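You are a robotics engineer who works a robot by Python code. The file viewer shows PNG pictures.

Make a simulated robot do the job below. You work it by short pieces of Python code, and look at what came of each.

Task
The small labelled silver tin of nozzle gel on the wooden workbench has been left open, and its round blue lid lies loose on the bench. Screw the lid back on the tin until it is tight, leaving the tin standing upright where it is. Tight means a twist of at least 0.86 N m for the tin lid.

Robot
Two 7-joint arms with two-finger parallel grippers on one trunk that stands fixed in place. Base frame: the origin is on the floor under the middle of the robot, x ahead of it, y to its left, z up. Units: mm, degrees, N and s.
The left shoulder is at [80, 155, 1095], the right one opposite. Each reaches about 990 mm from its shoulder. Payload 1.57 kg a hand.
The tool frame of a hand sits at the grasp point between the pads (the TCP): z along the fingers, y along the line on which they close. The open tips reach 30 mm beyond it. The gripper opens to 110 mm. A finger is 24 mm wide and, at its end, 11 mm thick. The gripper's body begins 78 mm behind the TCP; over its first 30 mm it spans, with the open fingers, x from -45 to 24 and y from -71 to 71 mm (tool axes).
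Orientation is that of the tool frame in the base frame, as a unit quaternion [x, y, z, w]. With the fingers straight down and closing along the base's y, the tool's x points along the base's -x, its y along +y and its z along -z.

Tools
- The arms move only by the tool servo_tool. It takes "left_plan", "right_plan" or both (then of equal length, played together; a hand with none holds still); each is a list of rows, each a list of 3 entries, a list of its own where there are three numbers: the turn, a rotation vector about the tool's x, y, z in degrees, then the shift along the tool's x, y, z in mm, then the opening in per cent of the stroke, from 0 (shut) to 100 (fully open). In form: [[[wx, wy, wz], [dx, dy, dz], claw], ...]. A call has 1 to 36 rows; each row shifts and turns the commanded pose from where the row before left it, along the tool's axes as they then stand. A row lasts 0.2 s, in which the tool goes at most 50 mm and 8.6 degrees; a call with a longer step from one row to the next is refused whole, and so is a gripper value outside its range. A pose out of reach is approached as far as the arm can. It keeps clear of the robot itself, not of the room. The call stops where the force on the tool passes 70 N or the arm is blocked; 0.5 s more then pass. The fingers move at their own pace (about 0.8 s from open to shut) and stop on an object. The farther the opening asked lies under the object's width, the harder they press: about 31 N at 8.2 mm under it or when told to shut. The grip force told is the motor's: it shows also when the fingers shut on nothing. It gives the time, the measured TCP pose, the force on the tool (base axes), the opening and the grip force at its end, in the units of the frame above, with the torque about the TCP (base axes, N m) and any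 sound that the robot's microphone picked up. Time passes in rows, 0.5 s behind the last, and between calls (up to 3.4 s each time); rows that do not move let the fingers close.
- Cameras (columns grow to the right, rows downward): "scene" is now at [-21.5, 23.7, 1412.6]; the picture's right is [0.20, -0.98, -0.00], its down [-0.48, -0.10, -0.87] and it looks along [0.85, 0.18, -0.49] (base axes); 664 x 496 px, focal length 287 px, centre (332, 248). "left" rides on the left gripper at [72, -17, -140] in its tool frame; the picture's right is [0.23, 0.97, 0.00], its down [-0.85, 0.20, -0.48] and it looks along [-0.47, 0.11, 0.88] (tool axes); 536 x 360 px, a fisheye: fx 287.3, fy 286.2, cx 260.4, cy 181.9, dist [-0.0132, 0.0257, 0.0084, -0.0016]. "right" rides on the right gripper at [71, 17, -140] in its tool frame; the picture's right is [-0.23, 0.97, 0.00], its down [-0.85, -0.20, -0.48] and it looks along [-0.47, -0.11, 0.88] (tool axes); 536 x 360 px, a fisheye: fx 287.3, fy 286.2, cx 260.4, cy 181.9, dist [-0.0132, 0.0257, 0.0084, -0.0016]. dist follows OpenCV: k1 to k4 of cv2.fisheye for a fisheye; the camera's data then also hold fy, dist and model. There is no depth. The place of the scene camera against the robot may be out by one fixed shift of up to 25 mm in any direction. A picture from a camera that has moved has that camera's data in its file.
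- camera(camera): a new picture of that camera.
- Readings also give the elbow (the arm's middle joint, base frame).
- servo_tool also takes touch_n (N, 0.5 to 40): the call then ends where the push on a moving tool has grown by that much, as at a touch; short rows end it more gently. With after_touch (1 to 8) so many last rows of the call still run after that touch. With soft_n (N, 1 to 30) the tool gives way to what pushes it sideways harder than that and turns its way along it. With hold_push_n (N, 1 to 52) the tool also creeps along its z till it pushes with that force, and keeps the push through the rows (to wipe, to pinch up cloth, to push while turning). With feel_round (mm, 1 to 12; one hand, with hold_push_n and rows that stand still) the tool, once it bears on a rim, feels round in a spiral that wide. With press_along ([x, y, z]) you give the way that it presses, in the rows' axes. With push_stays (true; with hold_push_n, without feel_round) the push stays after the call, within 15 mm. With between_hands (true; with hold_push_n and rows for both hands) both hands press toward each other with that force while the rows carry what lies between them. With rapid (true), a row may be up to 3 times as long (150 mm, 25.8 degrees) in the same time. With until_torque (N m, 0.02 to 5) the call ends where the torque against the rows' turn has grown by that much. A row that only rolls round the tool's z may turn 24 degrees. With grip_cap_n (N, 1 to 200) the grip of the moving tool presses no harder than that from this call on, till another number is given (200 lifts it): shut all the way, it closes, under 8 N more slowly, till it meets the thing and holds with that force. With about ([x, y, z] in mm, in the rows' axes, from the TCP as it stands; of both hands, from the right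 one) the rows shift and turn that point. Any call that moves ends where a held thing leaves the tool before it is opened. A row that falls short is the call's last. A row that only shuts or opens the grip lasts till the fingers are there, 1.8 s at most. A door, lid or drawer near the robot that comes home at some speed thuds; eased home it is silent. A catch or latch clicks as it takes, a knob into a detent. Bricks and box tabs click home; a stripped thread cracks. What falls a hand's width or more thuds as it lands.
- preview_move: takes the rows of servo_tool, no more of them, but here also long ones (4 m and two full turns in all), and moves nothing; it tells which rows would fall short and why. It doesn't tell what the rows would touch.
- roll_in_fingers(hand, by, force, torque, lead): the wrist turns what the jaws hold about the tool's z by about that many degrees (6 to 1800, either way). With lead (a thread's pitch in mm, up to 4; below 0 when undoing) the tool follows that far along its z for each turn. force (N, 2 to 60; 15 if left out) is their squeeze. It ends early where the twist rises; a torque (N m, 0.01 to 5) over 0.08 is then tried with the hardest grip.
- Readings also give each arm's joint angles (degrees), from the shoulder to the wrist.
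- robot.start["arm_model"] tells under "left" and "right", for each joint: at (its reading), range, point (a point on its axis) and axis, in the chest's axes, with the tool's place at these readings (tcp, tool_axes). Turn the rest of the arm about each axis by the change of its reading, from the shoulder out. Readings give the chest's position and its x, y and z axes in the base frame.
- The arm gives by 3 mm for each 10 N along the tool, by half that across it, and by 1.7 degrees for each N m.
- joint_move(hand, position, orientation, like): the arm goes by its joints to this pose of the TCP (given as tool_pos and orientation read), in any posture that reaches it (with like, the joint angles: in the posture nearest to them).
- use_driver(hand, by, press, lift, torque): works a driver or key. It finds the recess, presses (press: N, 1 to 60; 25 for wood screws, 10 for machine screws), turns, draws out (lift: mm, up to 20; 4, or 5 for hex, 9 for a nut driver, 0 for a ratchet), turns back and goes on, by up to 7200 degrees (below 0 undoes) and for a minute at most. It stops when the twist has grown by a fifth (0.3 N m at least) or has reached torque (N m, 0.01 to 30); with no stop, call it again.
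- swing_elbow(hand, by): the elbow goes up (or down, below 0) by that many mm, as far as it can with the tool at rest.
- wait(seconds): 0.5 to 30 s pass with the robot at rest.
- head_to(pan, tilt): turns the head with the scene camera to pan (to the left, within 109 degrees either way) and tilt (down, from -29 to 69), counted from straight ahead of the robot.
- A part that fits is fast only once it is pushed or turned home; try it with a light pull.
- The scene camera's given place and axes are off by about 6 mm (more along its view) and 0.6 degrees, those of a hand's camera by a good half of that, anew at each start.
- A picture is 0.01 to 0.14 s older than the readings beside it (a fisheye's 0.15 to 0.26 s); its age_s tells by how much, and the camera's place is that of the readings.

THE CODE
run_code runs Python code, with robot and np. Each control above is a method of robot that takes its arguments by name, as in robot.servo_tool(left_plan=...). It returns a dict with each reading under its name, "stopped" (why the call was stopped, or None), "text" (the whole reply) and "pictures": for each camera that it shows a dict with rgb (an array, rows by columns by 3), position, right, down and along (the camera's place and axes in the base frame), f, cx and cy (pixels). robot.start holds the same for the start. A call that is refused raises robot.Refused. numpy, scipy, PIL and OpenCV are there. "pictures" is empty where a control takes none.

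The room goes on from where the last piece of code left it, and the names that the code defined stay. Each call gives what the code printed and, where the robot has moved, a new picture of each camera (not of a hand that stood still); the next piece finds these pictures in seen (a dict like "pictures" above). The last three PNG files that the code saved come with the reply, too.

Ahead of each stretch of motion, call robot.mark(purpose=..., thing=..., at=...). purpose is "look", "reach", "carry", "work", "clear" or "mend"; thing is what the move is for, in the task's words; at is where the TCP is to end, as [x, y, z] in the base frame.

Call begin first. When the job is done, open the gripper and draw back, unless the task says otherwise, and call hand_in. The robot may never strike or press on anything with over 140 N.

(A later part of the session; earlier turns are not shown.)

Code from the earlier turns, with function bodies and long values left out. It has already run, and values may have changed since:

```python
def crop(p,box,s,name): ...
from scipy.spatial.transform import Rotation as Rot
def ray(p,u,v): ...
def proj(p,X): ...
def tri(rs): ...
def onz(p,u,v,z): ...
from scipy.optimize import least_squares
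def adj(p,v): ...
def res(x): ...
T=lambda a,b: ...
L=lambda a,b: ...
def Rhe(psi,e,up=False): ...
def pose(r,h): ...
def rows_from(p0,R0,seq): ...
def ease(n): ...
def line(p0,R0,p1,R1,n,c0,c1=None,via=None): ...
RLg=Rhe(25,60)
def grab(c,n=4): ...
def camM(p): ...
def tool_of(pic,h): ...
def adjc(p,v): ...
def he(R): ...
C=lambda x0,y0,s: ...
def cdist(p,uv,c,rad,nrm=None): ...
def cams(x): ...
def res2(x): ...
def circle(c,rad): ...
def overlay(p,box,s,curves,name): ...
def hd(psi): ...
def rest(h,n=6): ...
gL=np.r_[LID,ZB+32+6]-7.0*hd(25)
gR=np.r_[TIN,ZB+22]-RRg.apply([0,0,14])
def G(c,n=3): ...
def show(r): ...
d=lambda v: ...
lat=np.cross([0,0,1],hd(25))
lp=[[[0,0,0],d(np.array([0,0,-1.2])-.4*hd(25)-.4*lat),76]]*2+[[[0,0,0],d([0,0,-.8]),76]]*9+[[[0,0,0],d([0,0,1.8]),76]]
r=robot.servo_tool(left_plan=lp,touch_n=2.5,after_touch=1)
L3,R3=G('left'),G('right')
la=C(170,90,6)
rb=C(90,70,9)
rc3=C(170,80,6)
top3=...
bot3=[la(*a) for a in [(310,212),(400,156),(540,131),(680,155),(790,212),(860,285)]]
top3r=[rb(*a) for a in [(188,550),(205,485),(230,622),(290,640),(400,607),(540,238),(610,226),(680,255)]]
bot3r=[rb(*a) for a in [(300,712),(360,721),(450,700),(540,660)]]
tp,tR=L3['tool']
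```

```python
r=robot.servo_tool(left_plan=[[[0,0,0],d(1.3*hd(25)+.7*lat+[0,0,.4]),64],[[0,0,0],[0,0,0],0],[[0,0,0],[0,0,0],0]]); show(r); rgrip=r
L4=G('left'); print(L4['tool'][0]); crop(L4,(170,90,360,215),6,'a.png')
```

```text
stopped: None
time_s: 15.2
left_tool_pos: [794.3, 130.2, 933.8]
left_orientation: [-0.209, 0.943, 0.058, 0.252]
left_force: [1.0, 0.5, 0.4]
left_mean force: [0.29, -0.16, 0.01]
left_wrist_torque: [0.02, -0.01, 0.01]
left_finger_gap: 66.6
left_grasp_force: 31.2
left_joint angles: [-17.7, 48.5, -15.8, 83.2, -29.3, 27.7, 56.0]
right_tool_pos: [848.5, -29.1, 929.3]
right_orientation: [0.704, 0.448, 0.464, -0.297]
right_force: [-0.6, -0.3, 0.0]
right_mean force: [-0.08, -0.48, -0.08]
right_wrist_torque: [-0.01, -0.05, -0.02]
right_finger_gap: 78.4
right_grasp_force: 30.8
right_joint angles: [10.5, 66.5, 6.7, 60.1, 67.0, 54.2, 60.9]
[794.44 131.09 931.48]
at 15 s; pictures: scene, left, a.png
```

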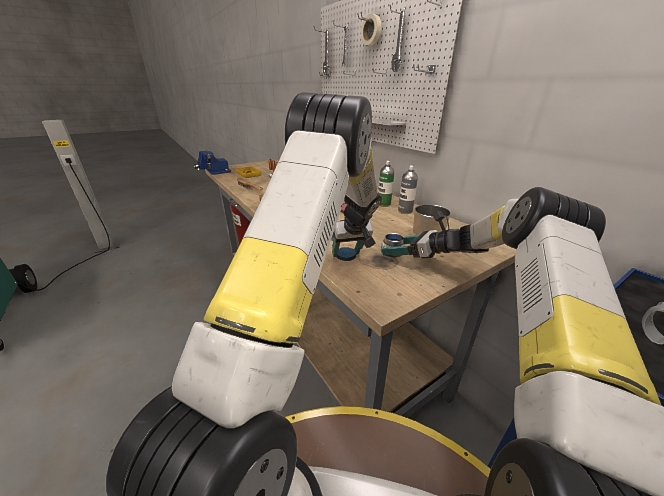

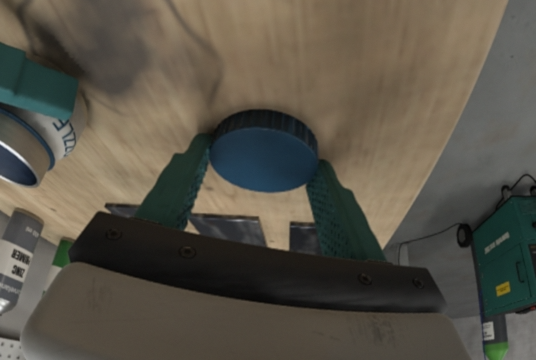

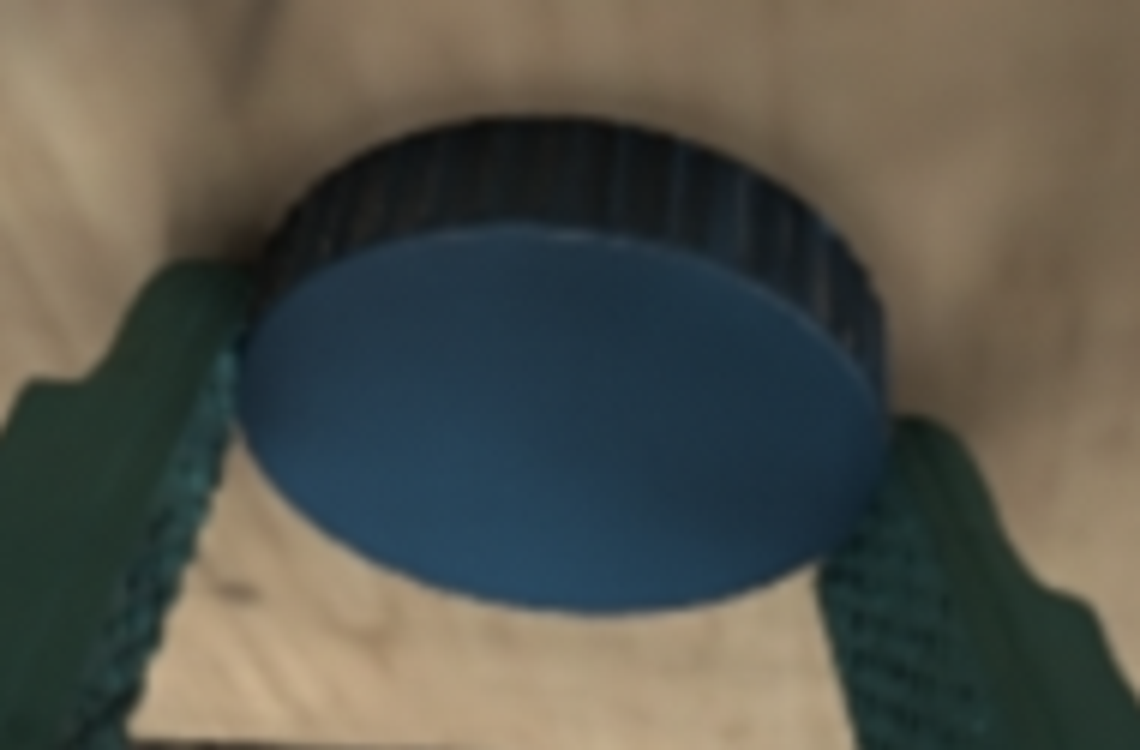

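```python
pL=(L4['tool'][0]+pose(r,'left')[0])/2
TIN=np.array([856,-16.5])
tgt=np.r_[TIN,1003]-8*hd(25)
def bez(ps,s):
    ps=[np.array(p,float) for p in ps]
    while len(ps)>1: ps=[a+(b-a)*s for a,b in zip(ps[:-1],ps[1:])]
    return ps[0]
seq=[(bez([pL,pL+[0,0,75],tgt+[-15,45,12],tgt],s),RLg,0) for s in ease(13)]
print(np.array([s[0] for s in seq]))
lp=rows_from(pL,RLg,seq)
pv=robot.preview_move(left_plan=lp+[[[0,0,0],d([0,0,-25]),0]]); print(pv['text'])
if 'every row' in pv['text']:
    robot.mark(purpose='carry',thing='blue lid',at=tgt.tolist())
    r=robot.servo_tool(left_plan=lp); show(r)
    L5,R5=G('left'),G('right'); print(L5['tool'][0],R5['tool'][0])
    crop(L5,(170,20,360,215),6,'a.png'); crop(R5,(150,20,350,230),5,'b.png'); crop(G('scene'),(320,150,500,280),6,'c.png')
```

```text
[[ 794.39  130.58  935.87]
 [ 794.75  129.64  944.87]
 [ 796.11  125.97  957.82]
 [ 799.24  117.55  972.25]
 [ 804.53  103.26  985.74]
 [ 811.79   83.55  996.45]
 [ 820.24   60.47 1003.49]
 [ 828.75   37.01 1006.95]
 [ 836.26   16.07 1007.58]
 [ 842.06   -0.36 1006.51]
 [ 845.94  -11.58 1004.86]
 [ 848.08  -17.88 1003.51]
 [ 848.75  -19.88 1003.  ]]
every row is in reach
stopped: None
time_s: 18.7
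left_tool_pos: [848.4, -19.0, 1001.9]
left_orientation: [-0.209, 0.942, 0.058, 0.256]
left_force: [0.8, -0.1, 0.6]
left_wrist_torque: [0.06, -0.03, -0.01]
left_finger_gap: 66.6
left_grasp_force: 30.9
left_joint angles: [-25.3, 59.3, -12.0, 51.8, -24.5, 52.3, 56.0]
right_tool_pos: [848.5, -29.2, 929.3]
right_orientation: [0.703, 0.448, 0.464, -0.297]
right_force: [-1.5, 0.5, 0.2]
right_wrist_torque: [-0.01, -0.06, 0.01]
right_finger_gap: 78.4
right_grasp_force: 31.0
right_joint angles: [10.5, 66.5, 6.7, 60.1, 66.9, 54.2, 60.9]
[ 847.76  -18.3  1002.55] [851.58 -27.94 930.22]
at 19 s; pictures: scene, left, a.png, b.png, c.png
```

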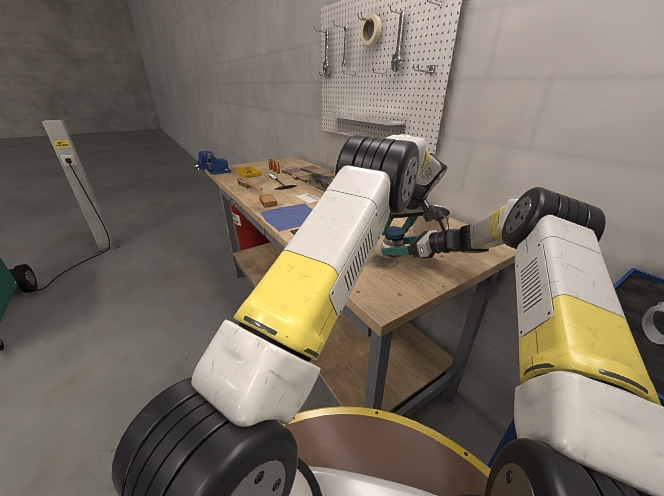

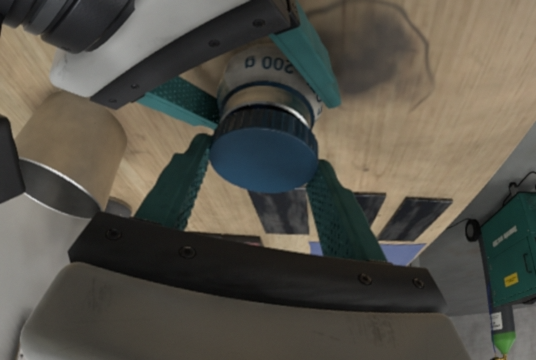

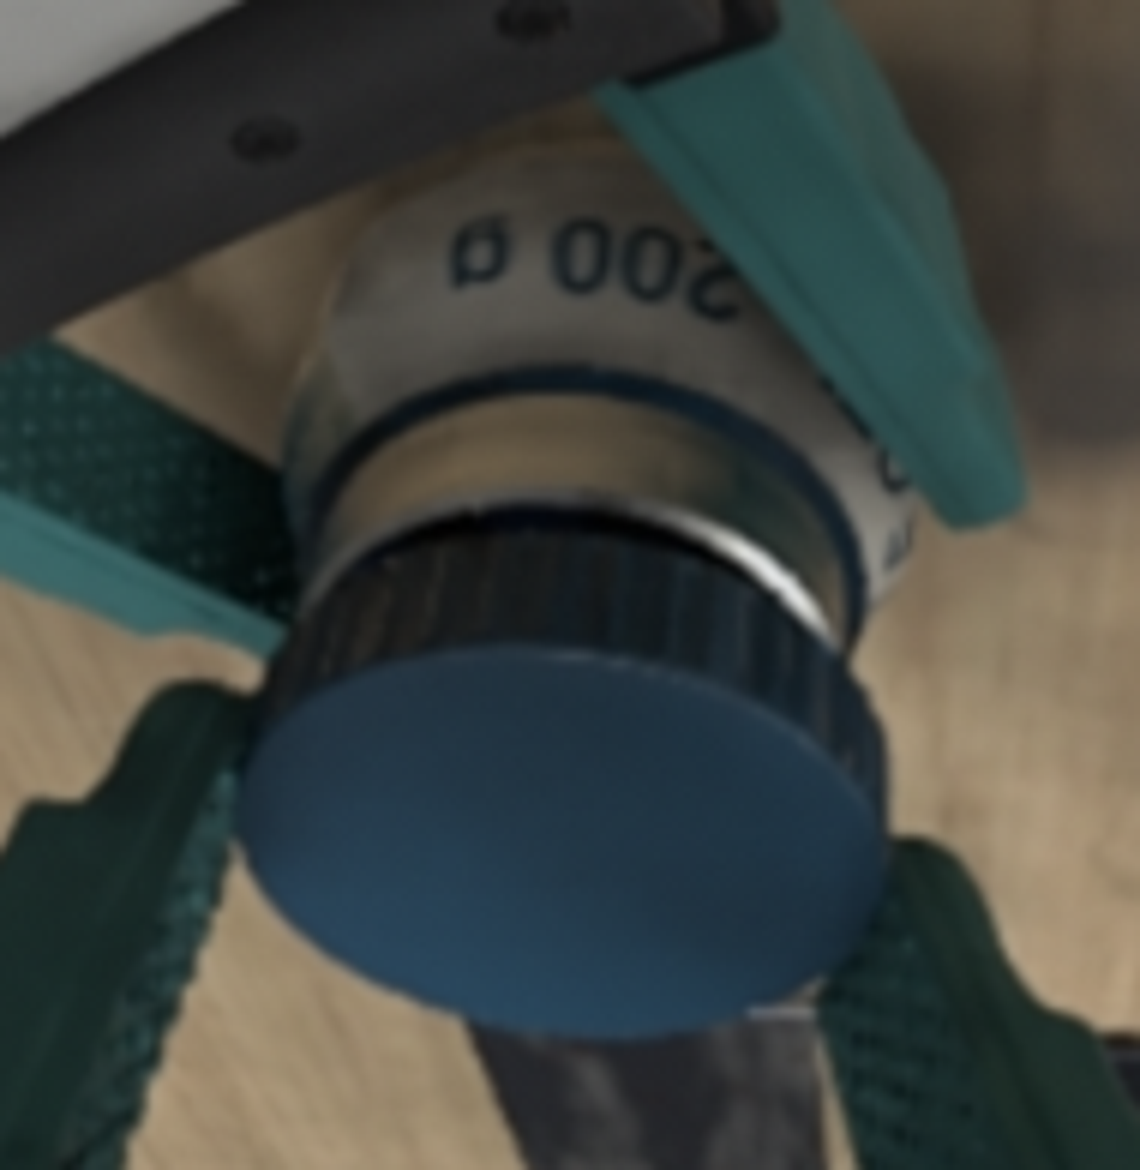

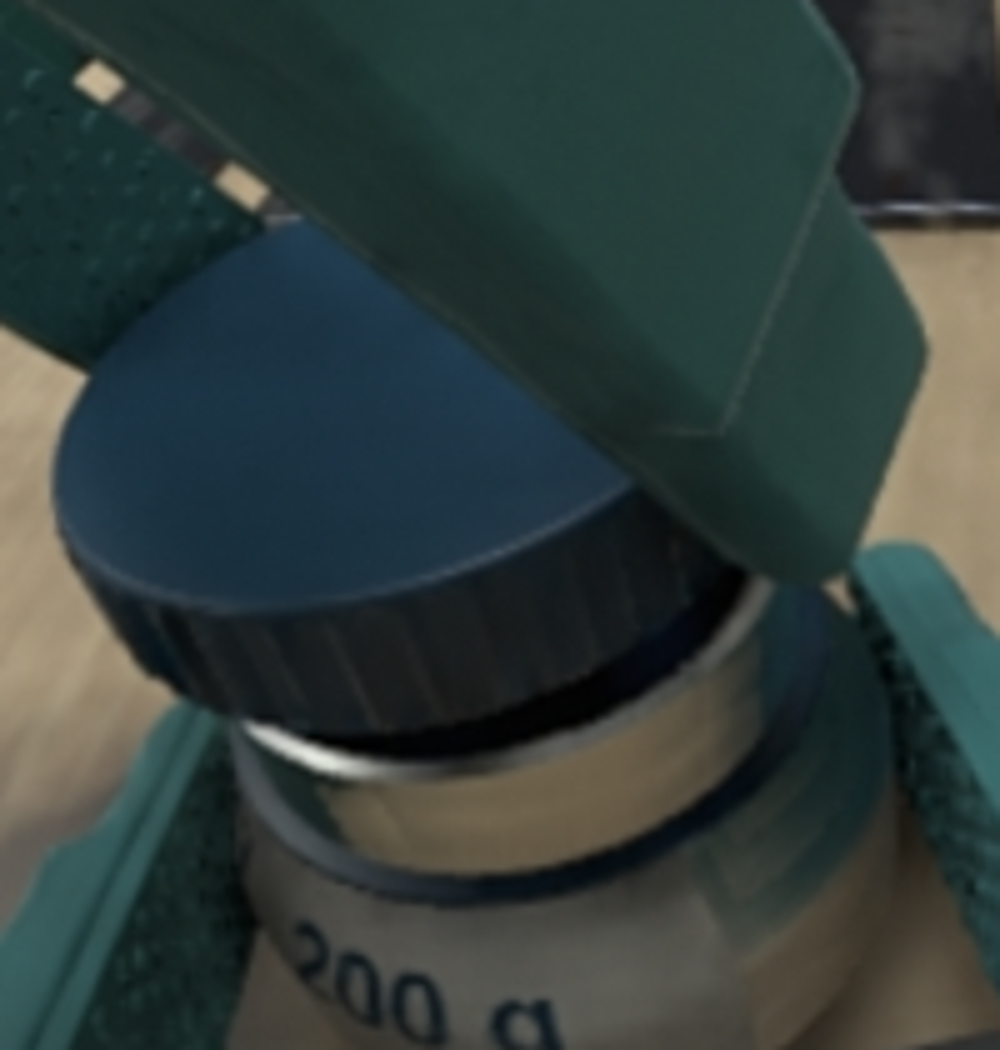

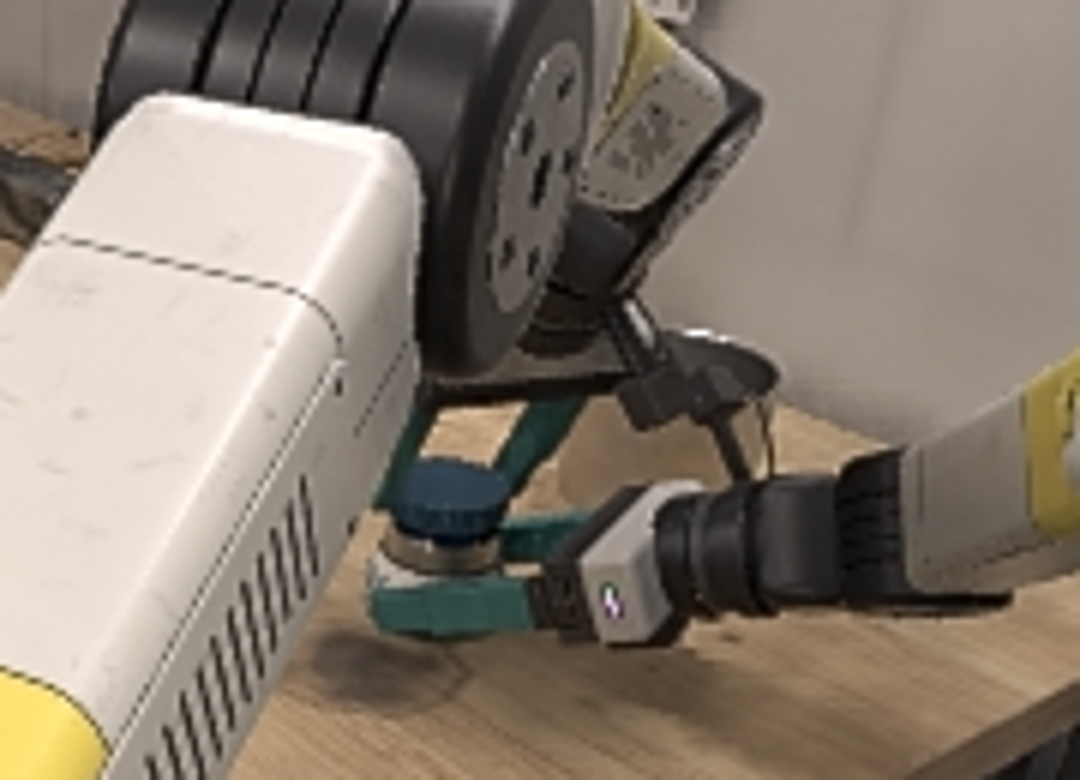

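```python
from scipy.ndimage import map_coordinates, gaussian_filter
l5=C(170,20,6); r5=C(150,20,5)
O={'rim_in':{'R':[rc3(*a) for a in [(150,385),(172,310),(240,222),(350,146),(460,107),(570,97),(680,122),(760,185),(792,265),(772,350),(700,435),(600,502),(480,545),(370,554),(260,530),(185,475)]],
   'L':[l5(*a) for a in [(400,533),(470,510),(550,502),(640,514),(720,553)]]},
 'rim_out':{'R':[rc3(*a) for a in [(122,385),(150,300),(240,195),(350,120),(460,85),(570,78),(690,100),(785,175),(826,270)]]},
 'ring':{'R':[rc3(*a) for a in [(190,615),(260,680),(350,719),(450,728),(560,712),(680,665),(780,585),(850,485),(877,390)]],
   'L':[l5(*a) for a in [(320,490),(370,430),(460,383),(570,365),(680,384),(770,432),(835,505),(867,590)]]},
 'lid_top':{'L':[l5(*a) for a in [(238,815),(265,745),(350,677),(440,652),(530,645),(680,668),(800,737),(870,815),(888,875),(850,950),(740,1018),(610,1037),(470,1018),(340,960),(265,890)]],
   'R':[r5(*a) for a in [(54,470),(70,405),(130,325),(220,252),(70,535),(140,590),(250,611),(370,595),(500,552),(620,492)]]},
 'lid_bot':{'L':[l5(*a) for a in [(310,620),(400,560),(540,535),(690,560),(790,618),(860,692)]],
   'R':[r5(*a) for a in [(170,683),(230,716),(320,735),(420,732),(520,703),(620,655),(700,595)]]}}
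def res5(x,O=O):
    cm={'L':adj(L5,x[:6]),'R':R3}
    tc=x[6:9]; lc_=x[9:12]; tr,tro,gr,gd,lr,lh=x[12:18]; Rt=Rot.from_rotvec(np.radians(np.r_[x[18:20],0])); Rl=Rot.from_rotvec(np.radians(np.r_[x[20:22],0]))
    Gm={'rim_in':(tc,tr,Rt),'rim_out':(tc,tro,Rt),'ring':(tc-Rt.apply([0,0,gd]),gr,Rt),'lid_top':(lc_+Rl.apply([0,0,lh]),lr-.2,Rl),'lid_bot':(lc_,lr,Rl)}
    r=list(x[:3]/2)+list(x[3:6]/.35)+[(lr-33.7)/.4,(tr/lr-.828)/.006,(gr/tr-1.209)/.012,(gd/tr-.575)/.02]+list(x[18:22]/1.)
    for n_,o in O.items():
        for v,uv in o.items(): r+=list(cdist(cm[v],uv,*Gm[n_])/.5)
    return np.array(r)
x0=np.r_[np.zeros(6),856,-16,958,856,-16,969,27.8,30.5,33.6,16,33.7,13.2,0,0,0,0]
f5=least_squares(res5,x0); Cv=np.linalg.inv(f5.jac.T@f5.jac)
print(f5.cost,len(f5.fun)); print(f5.x[:6],f5.x[6:9],f5.x[9:12],f5.x[12:18],f5.x[18:])
A=np.zeros((3,22));A[:,6:9]=np.eye(3);A[:,9:12]=-np.eye(3); print('tin-lid',A@f5.x,np.sqrt(np.diag(A@Cv@A.T)))
Rm=Rot.from_rotvec(np.radians(f5.x[3:6])); lidL=L5['position']+Rm.inv().apply(f5.x[9:12]-L5['position']-f5.x[:3])
v=lidL-L5['tool'][0]; LIDT=L5['tool'][1].inv().apply(v); print(v@hd(25),v@lat,v[2],LIDT,he(L5['tool'][1]),he(L4['tool'][1]),he(pose(r,'left')[1]),he(pose(rgrip,'left')[1]))
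```

```text
36.675582824071725 99
[-1.64 -1.85  1.41  0.11 -0.15 -0.02] [857.34 -15.8  957.22] [855.78 -14.8  968.77] [27.73 30.65 33.36 15.31 33.53 14.89] [ 0.63 -0.63  0.49 -1.05]
tin-lid [  1.55  -1.   -11.56] [0.26 0.32 0.34]
10.641194525298568 0.7304660657803418 -35.6660469946205 [ 8.76  0.61 36.18] [25.41 59.78  0.14] [25.63 60.13  0.29] [25.28 59.56  0.13] [25.46 60.02  0.23]
at 19 s; pictures: none, as the robot has not moved
```

```python
def curves5(x):
    tc=x[6:9]; lc_=x[9:12]; tr,tro,gr,gd,lr,lh=x[12:18]; Rt=Rot.from_rotvec(np.radians(np.r_[x[18:20],0])); Rl=Rot.from_rotvec(np.radians(np.r_[x[20:22],0]))
    Gm={'rim_in':(tc,tr,Rt),'rim_out':(tc,tro,Rt),'ring':(tc-Rt.apply([0,0,gd]),gr,Rt),'lid_top':(lc_+Rl.apply([0,0,lh]),lr-.2,Rl),'lid_bot':(lc_,lr,Rl)}
    return [c+R.apply(circle([0,0,0],rad)) for c,rad,R in Gm.values()]
def bright(p,g=.55):
    q=dict(p); q['rgb']=(255*(p['rgb']/255.)**g).astype(np.uint8); return q
overlay(bright(adj(L5,f5.x[:6])),(195,60,335,200),8,curves5(f5.x),'a.png'); q=dict(R3); q['rgb']=R5['rgb']
overlay(bright(q),(150,50,330,215),6,curves5(f5.x),'b.png')
def res5b(x):
    Rm=Rot.from_rotvec(np.radians(x[3:6])); v=L5['position']+Rm.inv().apply(x[9:12]-L5['position']-x[:3])-L5['tool'][0]
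    return np.r_[res5(x),(v[2]+33.5)/.7,(x[17]-13.8)/.3]
f6=least_squares(res5b,f5.x); print(f6.cost,f6.x[:6],f6.x[12:],A@f6.x)
```

```text
40.74515730901544 [-0.31 -2.26  0.88  0.1  -0.18 -0.1 ] [27.28 30.13 32.8  15.06 33.08 14.43  0.59 -0.63  0.38 -1.  ] [  1.48  -0.96 -11.52]
at 19 s; pictures: a.png, b.png
```

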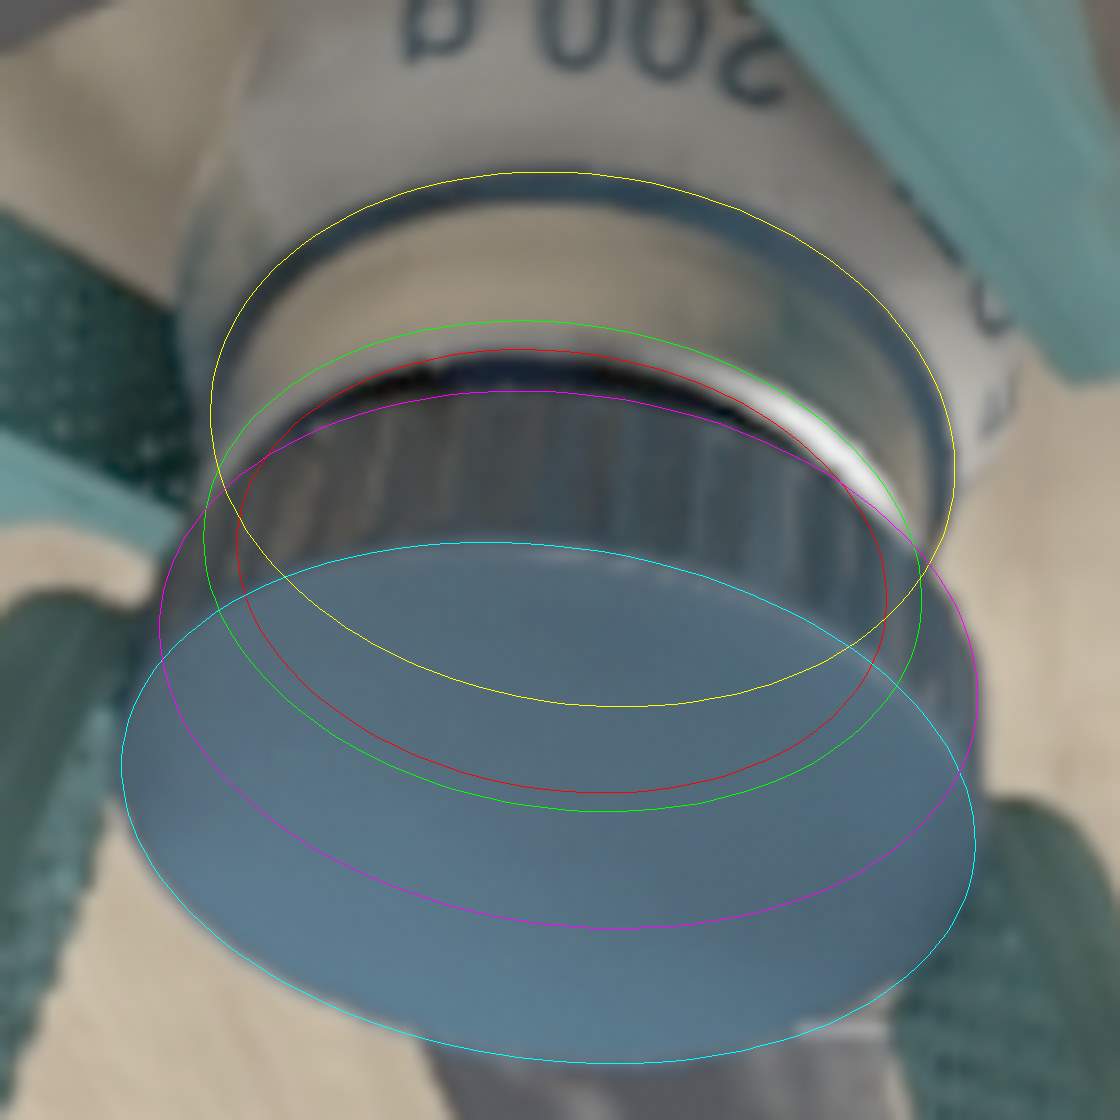

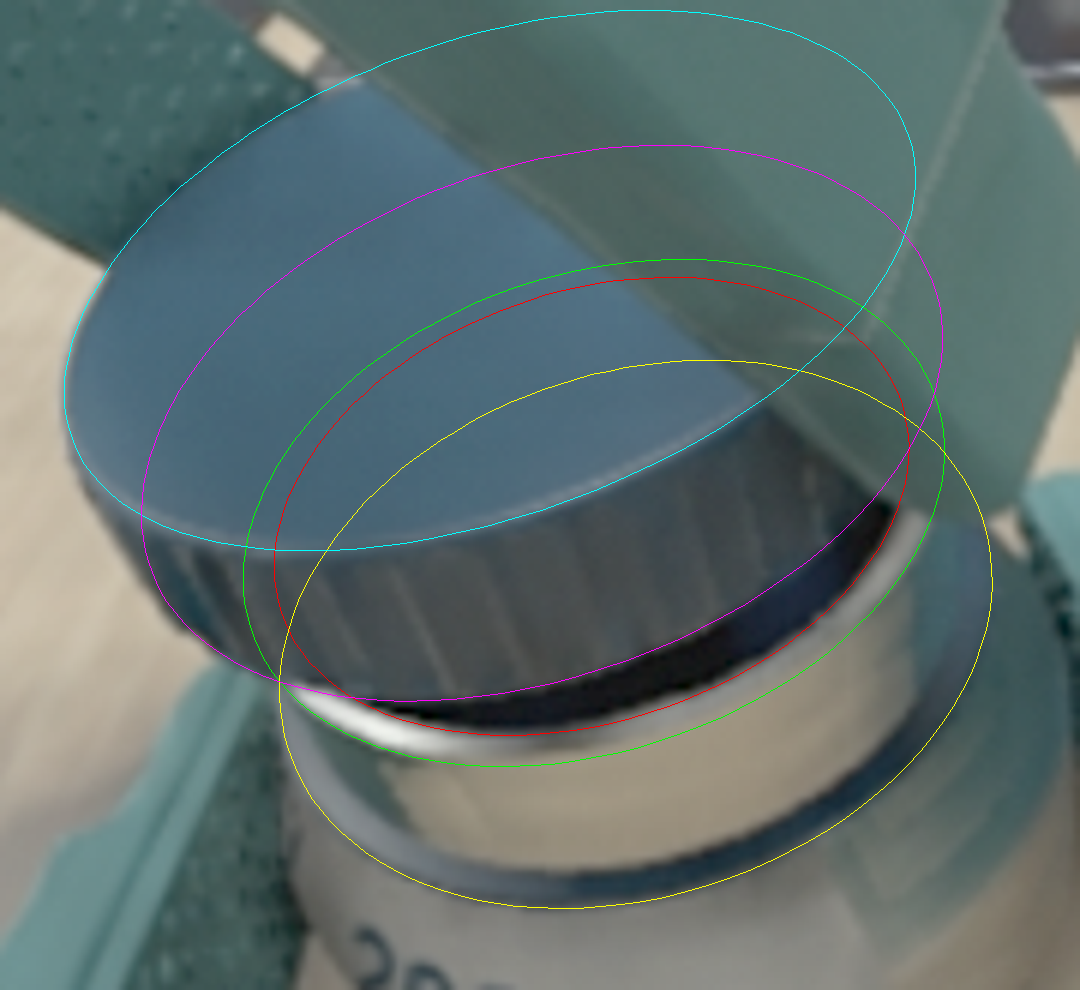

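```python
pL,RL=pose(r,'left'); d=lambda v:RL.inv().apply(v).tolist()
lp=[[[0,0,0],d([.5,-.35,-2.7]),0]]*3+[[[0,0,0],d([0,0,-1.1]),0]]*16
robot.mark(purpose='carry',thing='blue lid',at=(pL+[1.5,-1,-20]).tolist())
r=robot.servo_tool(left_plan=lp,touch_n=4); show(r)
L6,R6=G('left'),G('right'); print(L6['tool'][0])
crop(bright(L6),(195,60,335,200),8,'a.png'); crop(bright(R6),(160,50,340,215),6,'b.png')
```

```text
stopped: stopped in row 11 (left hand): the force on the tool changed by as much as was asked; the commanded pose now lies on the row's line, as far along as the tool got
time_s: 21.4
left_tool_pos: [847.9, -19.9, 990.8]
left_orientation: [-0.209, 0.942, 0.058, 0.256]
left_force: [0.3, 1.1, 0.7]
left_wrist_torque: [0.01, -0.02, 0.02]
left_finger_gap: 66.6
left_grasp_force: 31.0
left_joint angles: [-25.4, 60.3, -12.2, 51.9, -24.6, 51.3, 56.5]
right_tool_pos: [848.5, -29.2, 929.3]
right_orientation: [0.703, 0.448, 0.464, -0.297]
right_force: [-1.4, -0.8, -0.2]
right_wrist_torque: [-0.05, -0.06, -0.01]
right_finger_gap: 78.4
right_grasp_force: 31.1
right_joint angles: [10.5, 66.5, 6.7, 60.1, 66.9, 54.2, 60.9]
stopped in row 11 (left hand): the force on the tool changed by as much as was asked; the commanded pose now lies on the row's line, as far along as the tool got
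[850.04 -19.73 989.65]
at 21 s; pictures: scene, left, a.png, b.png
```

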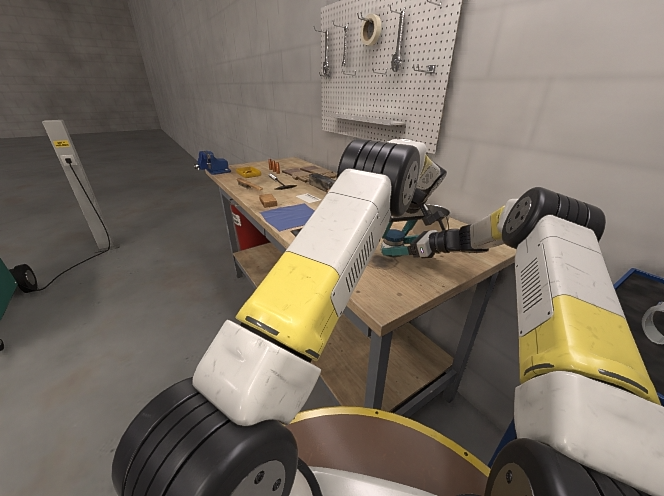

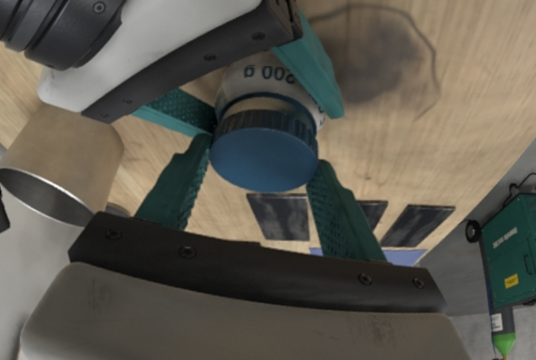

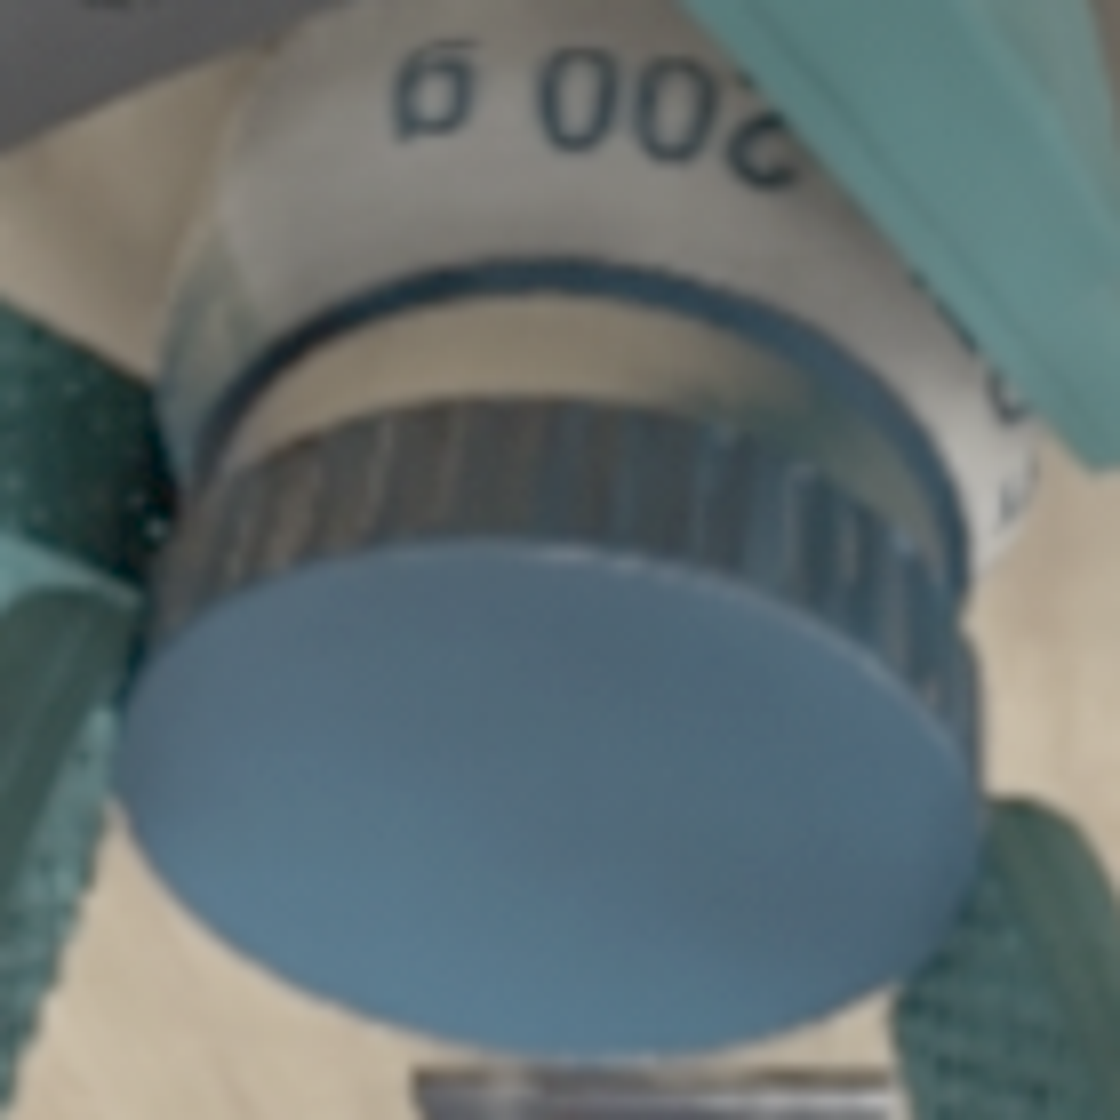

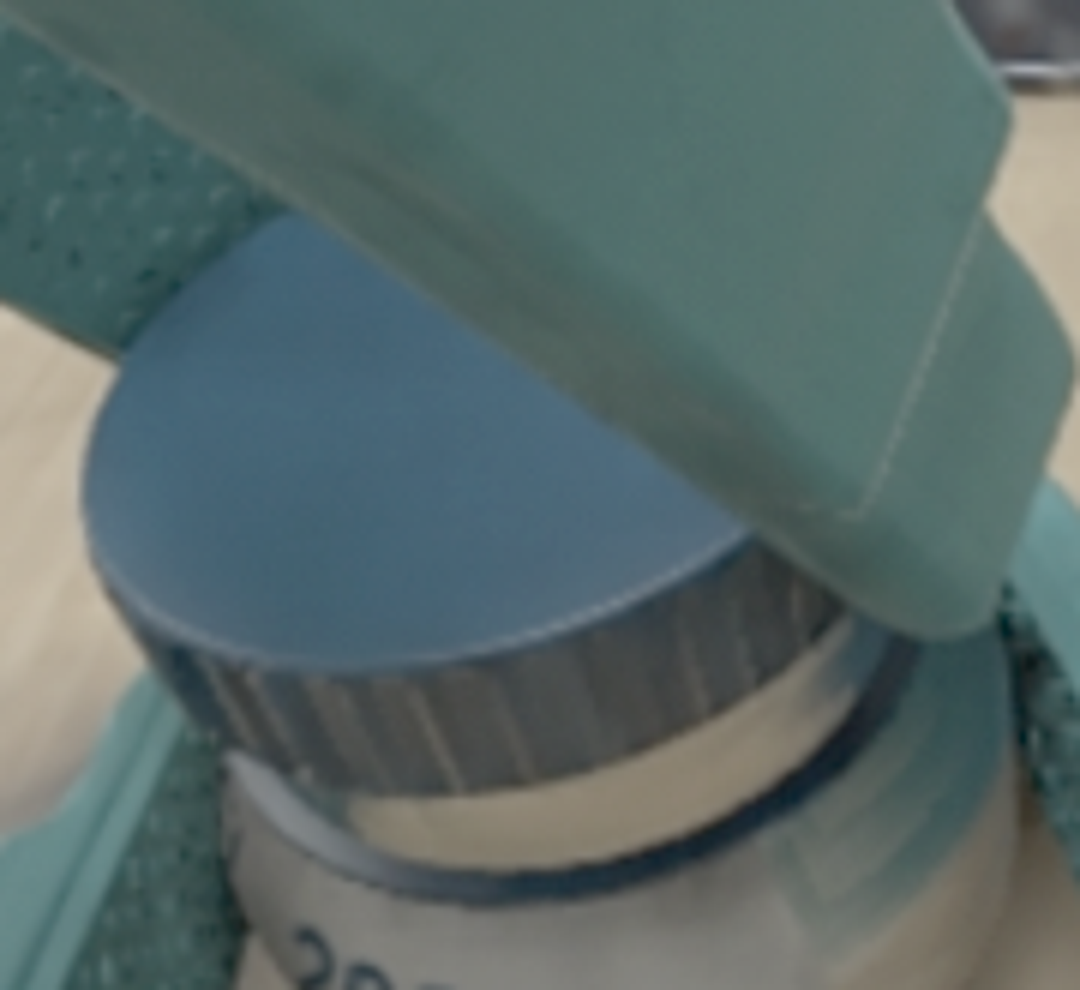

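```python
l6=C(195,60,8); r6=C(160,50,6)
O6={'rim_in':{'R':O['rim_in']['R']},'rim_out':O['rim_out'],
 'ring':{'R':O['ring']['R'],'L':[l6(*a) for a in [(205,435),(265,360),(370,290),(460,263),(550,256),(680,275),(800,333),(890,412),(950,500),(970,570)]]},
 'lid_top':{'L':[l6(*a) for a in [(118,760),(150,675),(240,600),(360,553),(500,538),(700,570),(850,648),(945,745),(980,840),(930,945),(800,1025),(620,1058),(420,1032),(260,958),(155,862)]],
  'R':[r6(*a) for a in [(82,490),(100,410),(160,322),(260,232),(110,590),(200,648),(340,670),(480,650),(620,603),(740,538)]]},
 'lid_bot':{'L':[l6(*a) for a in [(230,485),(320,433),(430,403),(520,397),(650,412),(800,466),(900,540)]],'R':[r6(*a) for a in [(230,745),(340,792),(430,798),(540,783),(660,742),(770,675),(830,620)]]}}
def res6(x,OO):
    Rm=Rot.from_rotvec(np.radians(x[3:6]))
    return np.r_[res5(x,OO),(x[17]-13.8)/.3]
L5k=L5; L5=L6
f6=least_squares(res6,f5.x-np.eye(22)[11]*12,args=(O6,)); print(f6.cost,f6.x[:6],f6.x[6:12],f6.x[12:],A@f6.x)
q=dict(R3); q['rgb']=R6['rgb']
overlay(bright(adj(L6,f6.x[:6])),(195,60,335,200),8,curves5(f6.x),'a.png');overlay(bright(q),(160,50,340,215),6,curves5(f6.x),'b.png')
crop(G('scene'),(370,215,420,265),18,'c.png')
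```

```text
33.18717057894863 [-2.17 -0.22  2.34 -0.25 -0.13  0.08] [857.26 -16.08 957.45 856.38 -15.79 957.56] [27.61 30.55 33.2  15.34 33.34 13.89  0.74 -0.65 -0.41 -0.66] [ 0.88 -0.29 -0.1 ]
at 21 s; pictures: a.png, b.png, c.png
```

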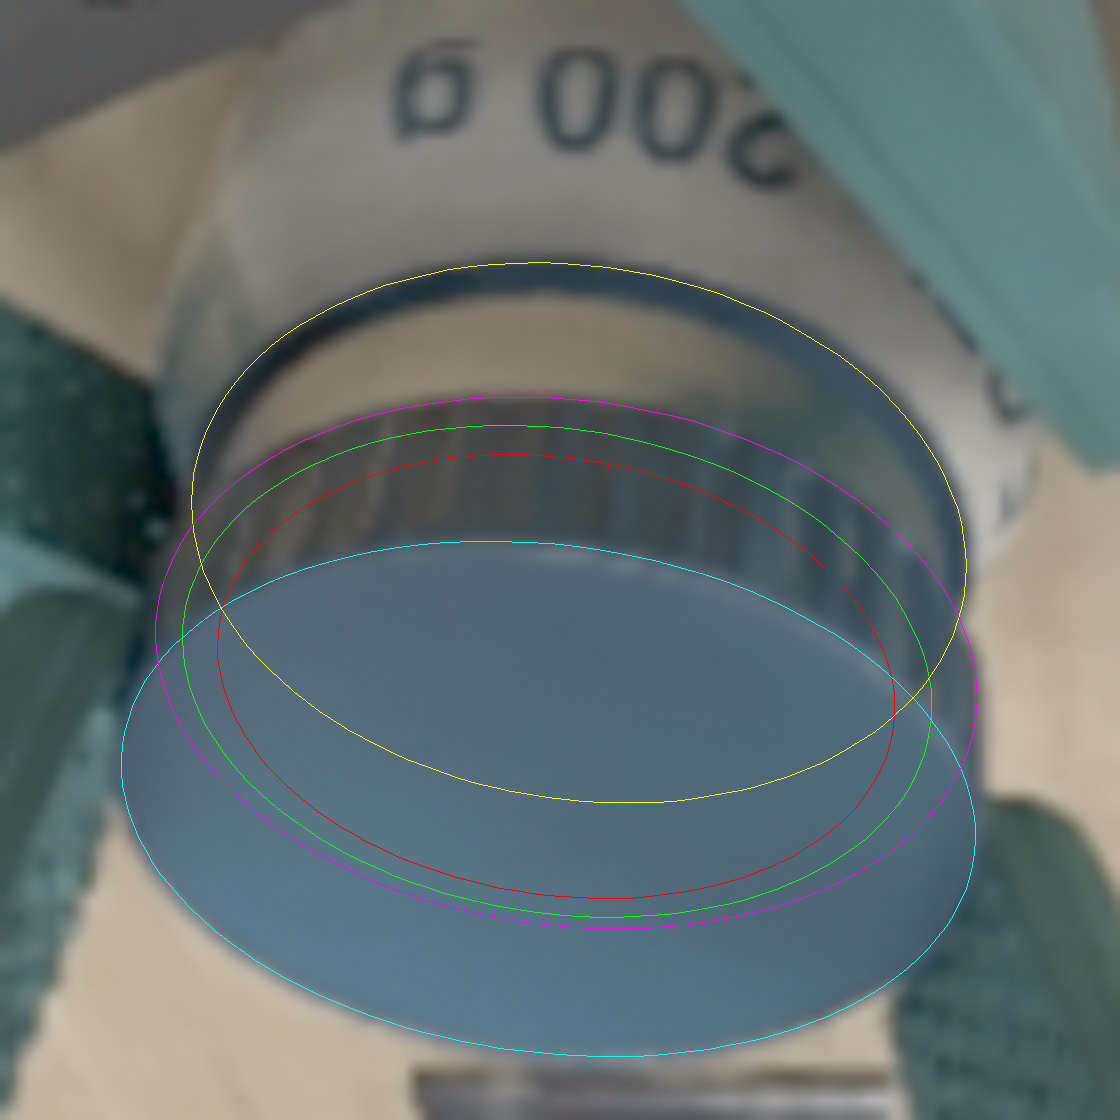

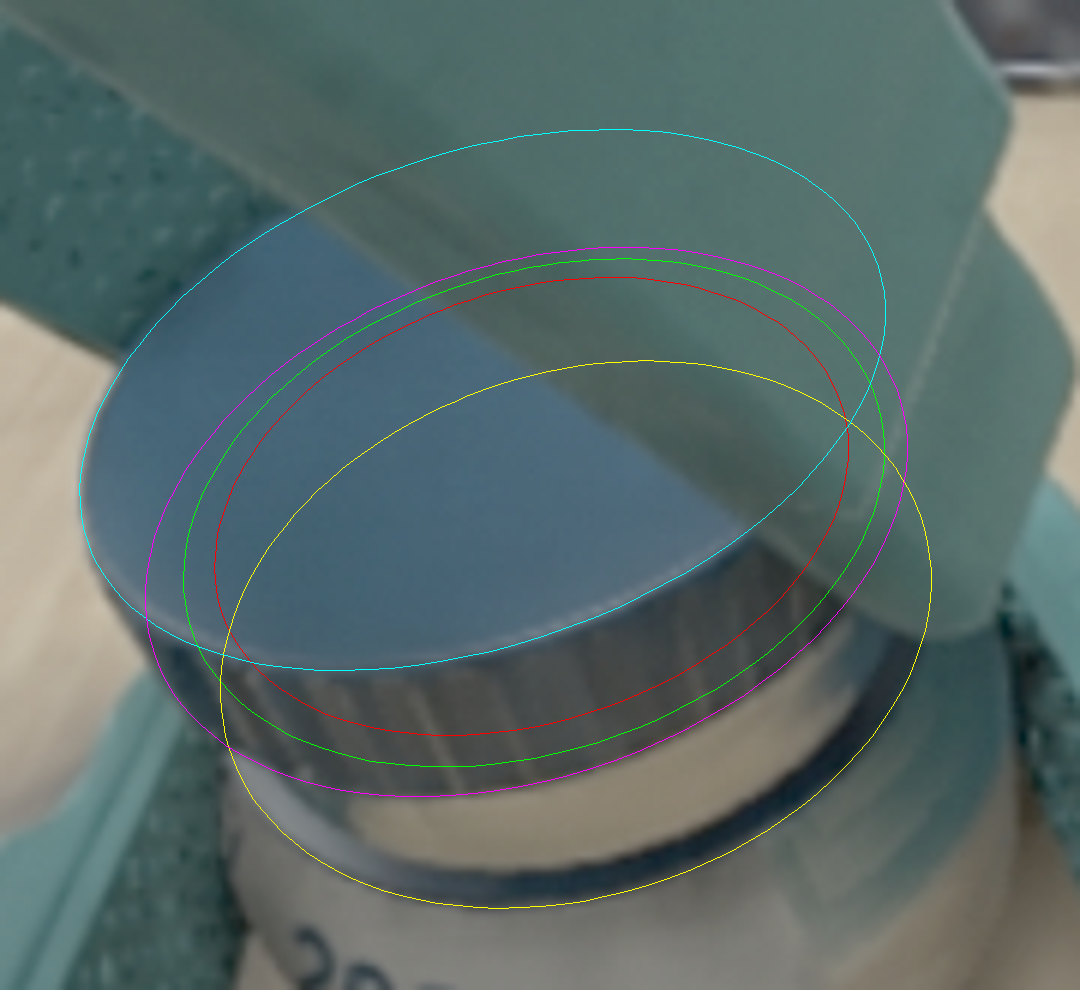

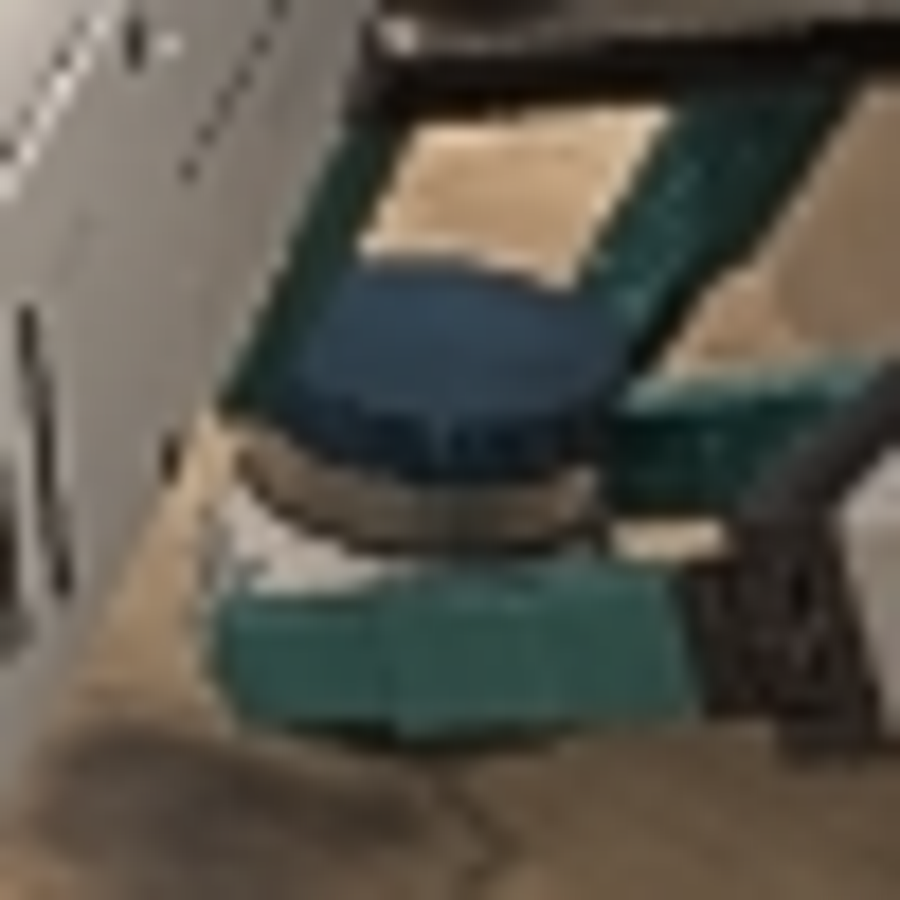

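```python
lp=[[[0,0,0],d([.55,-.18,.1]),0]]*2+[[[0,0,0],d([0,0,-1.0]),0]]*13
r=robot.servo_tool(left_plan=lp,touch_n=5); show(r)
L7,R7=G('left'),G('right'); print(L7['tool'][0])
crop(bright(L7),(195,60,335,200),8,'a.png'); crop(bright(R7),(160,50,340,215),6,'b.png')
```

```text
stopped: stopped in row 15 (left hand): the force on the tool changed by as much as was asked; the commanded pose now lies on the row's line, as far along as the tool got
time_s: 25.0
left_tool_pos: [849.4, -20.9, 981.9]
left_orientation: [-0.209, 0.942, 0.058, 0.255]
left_force: [0.2, -0.3, 1.4]
left_wrist_torque: [-0.01, 0.09, -0.06]
left_finger_gap: 66.6
left_grasp_force: 30.6
left_joint angles: [-25.2, 60.9, -12.3, 52.0, -24.5, 50.7, 56.6]
right_tool_pos: [848.4, -29.4, 929.3]
right_orientation: [0.704, 0.449, 0.464, -0.297]
right_force: [-0.7, -0.5, -0.2]
right_wrist_torque: [-0.09, -0.05, 0.05]
right_finger_gap: 78.8
right_grasp_force: 30.6
right_joint angles: [10.4, 66.5, 6.7, 60.1, 66.9, 54.2, 61.0]
stopped in row 15 (left hand): the force on the tool changed by as much as was asked; the commanded pose now lies on the row's line, as far along as the tool got
[850.89 -20.15 981.8 ]
at 25 s; pictures: scene, left, a.png, b.png
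```

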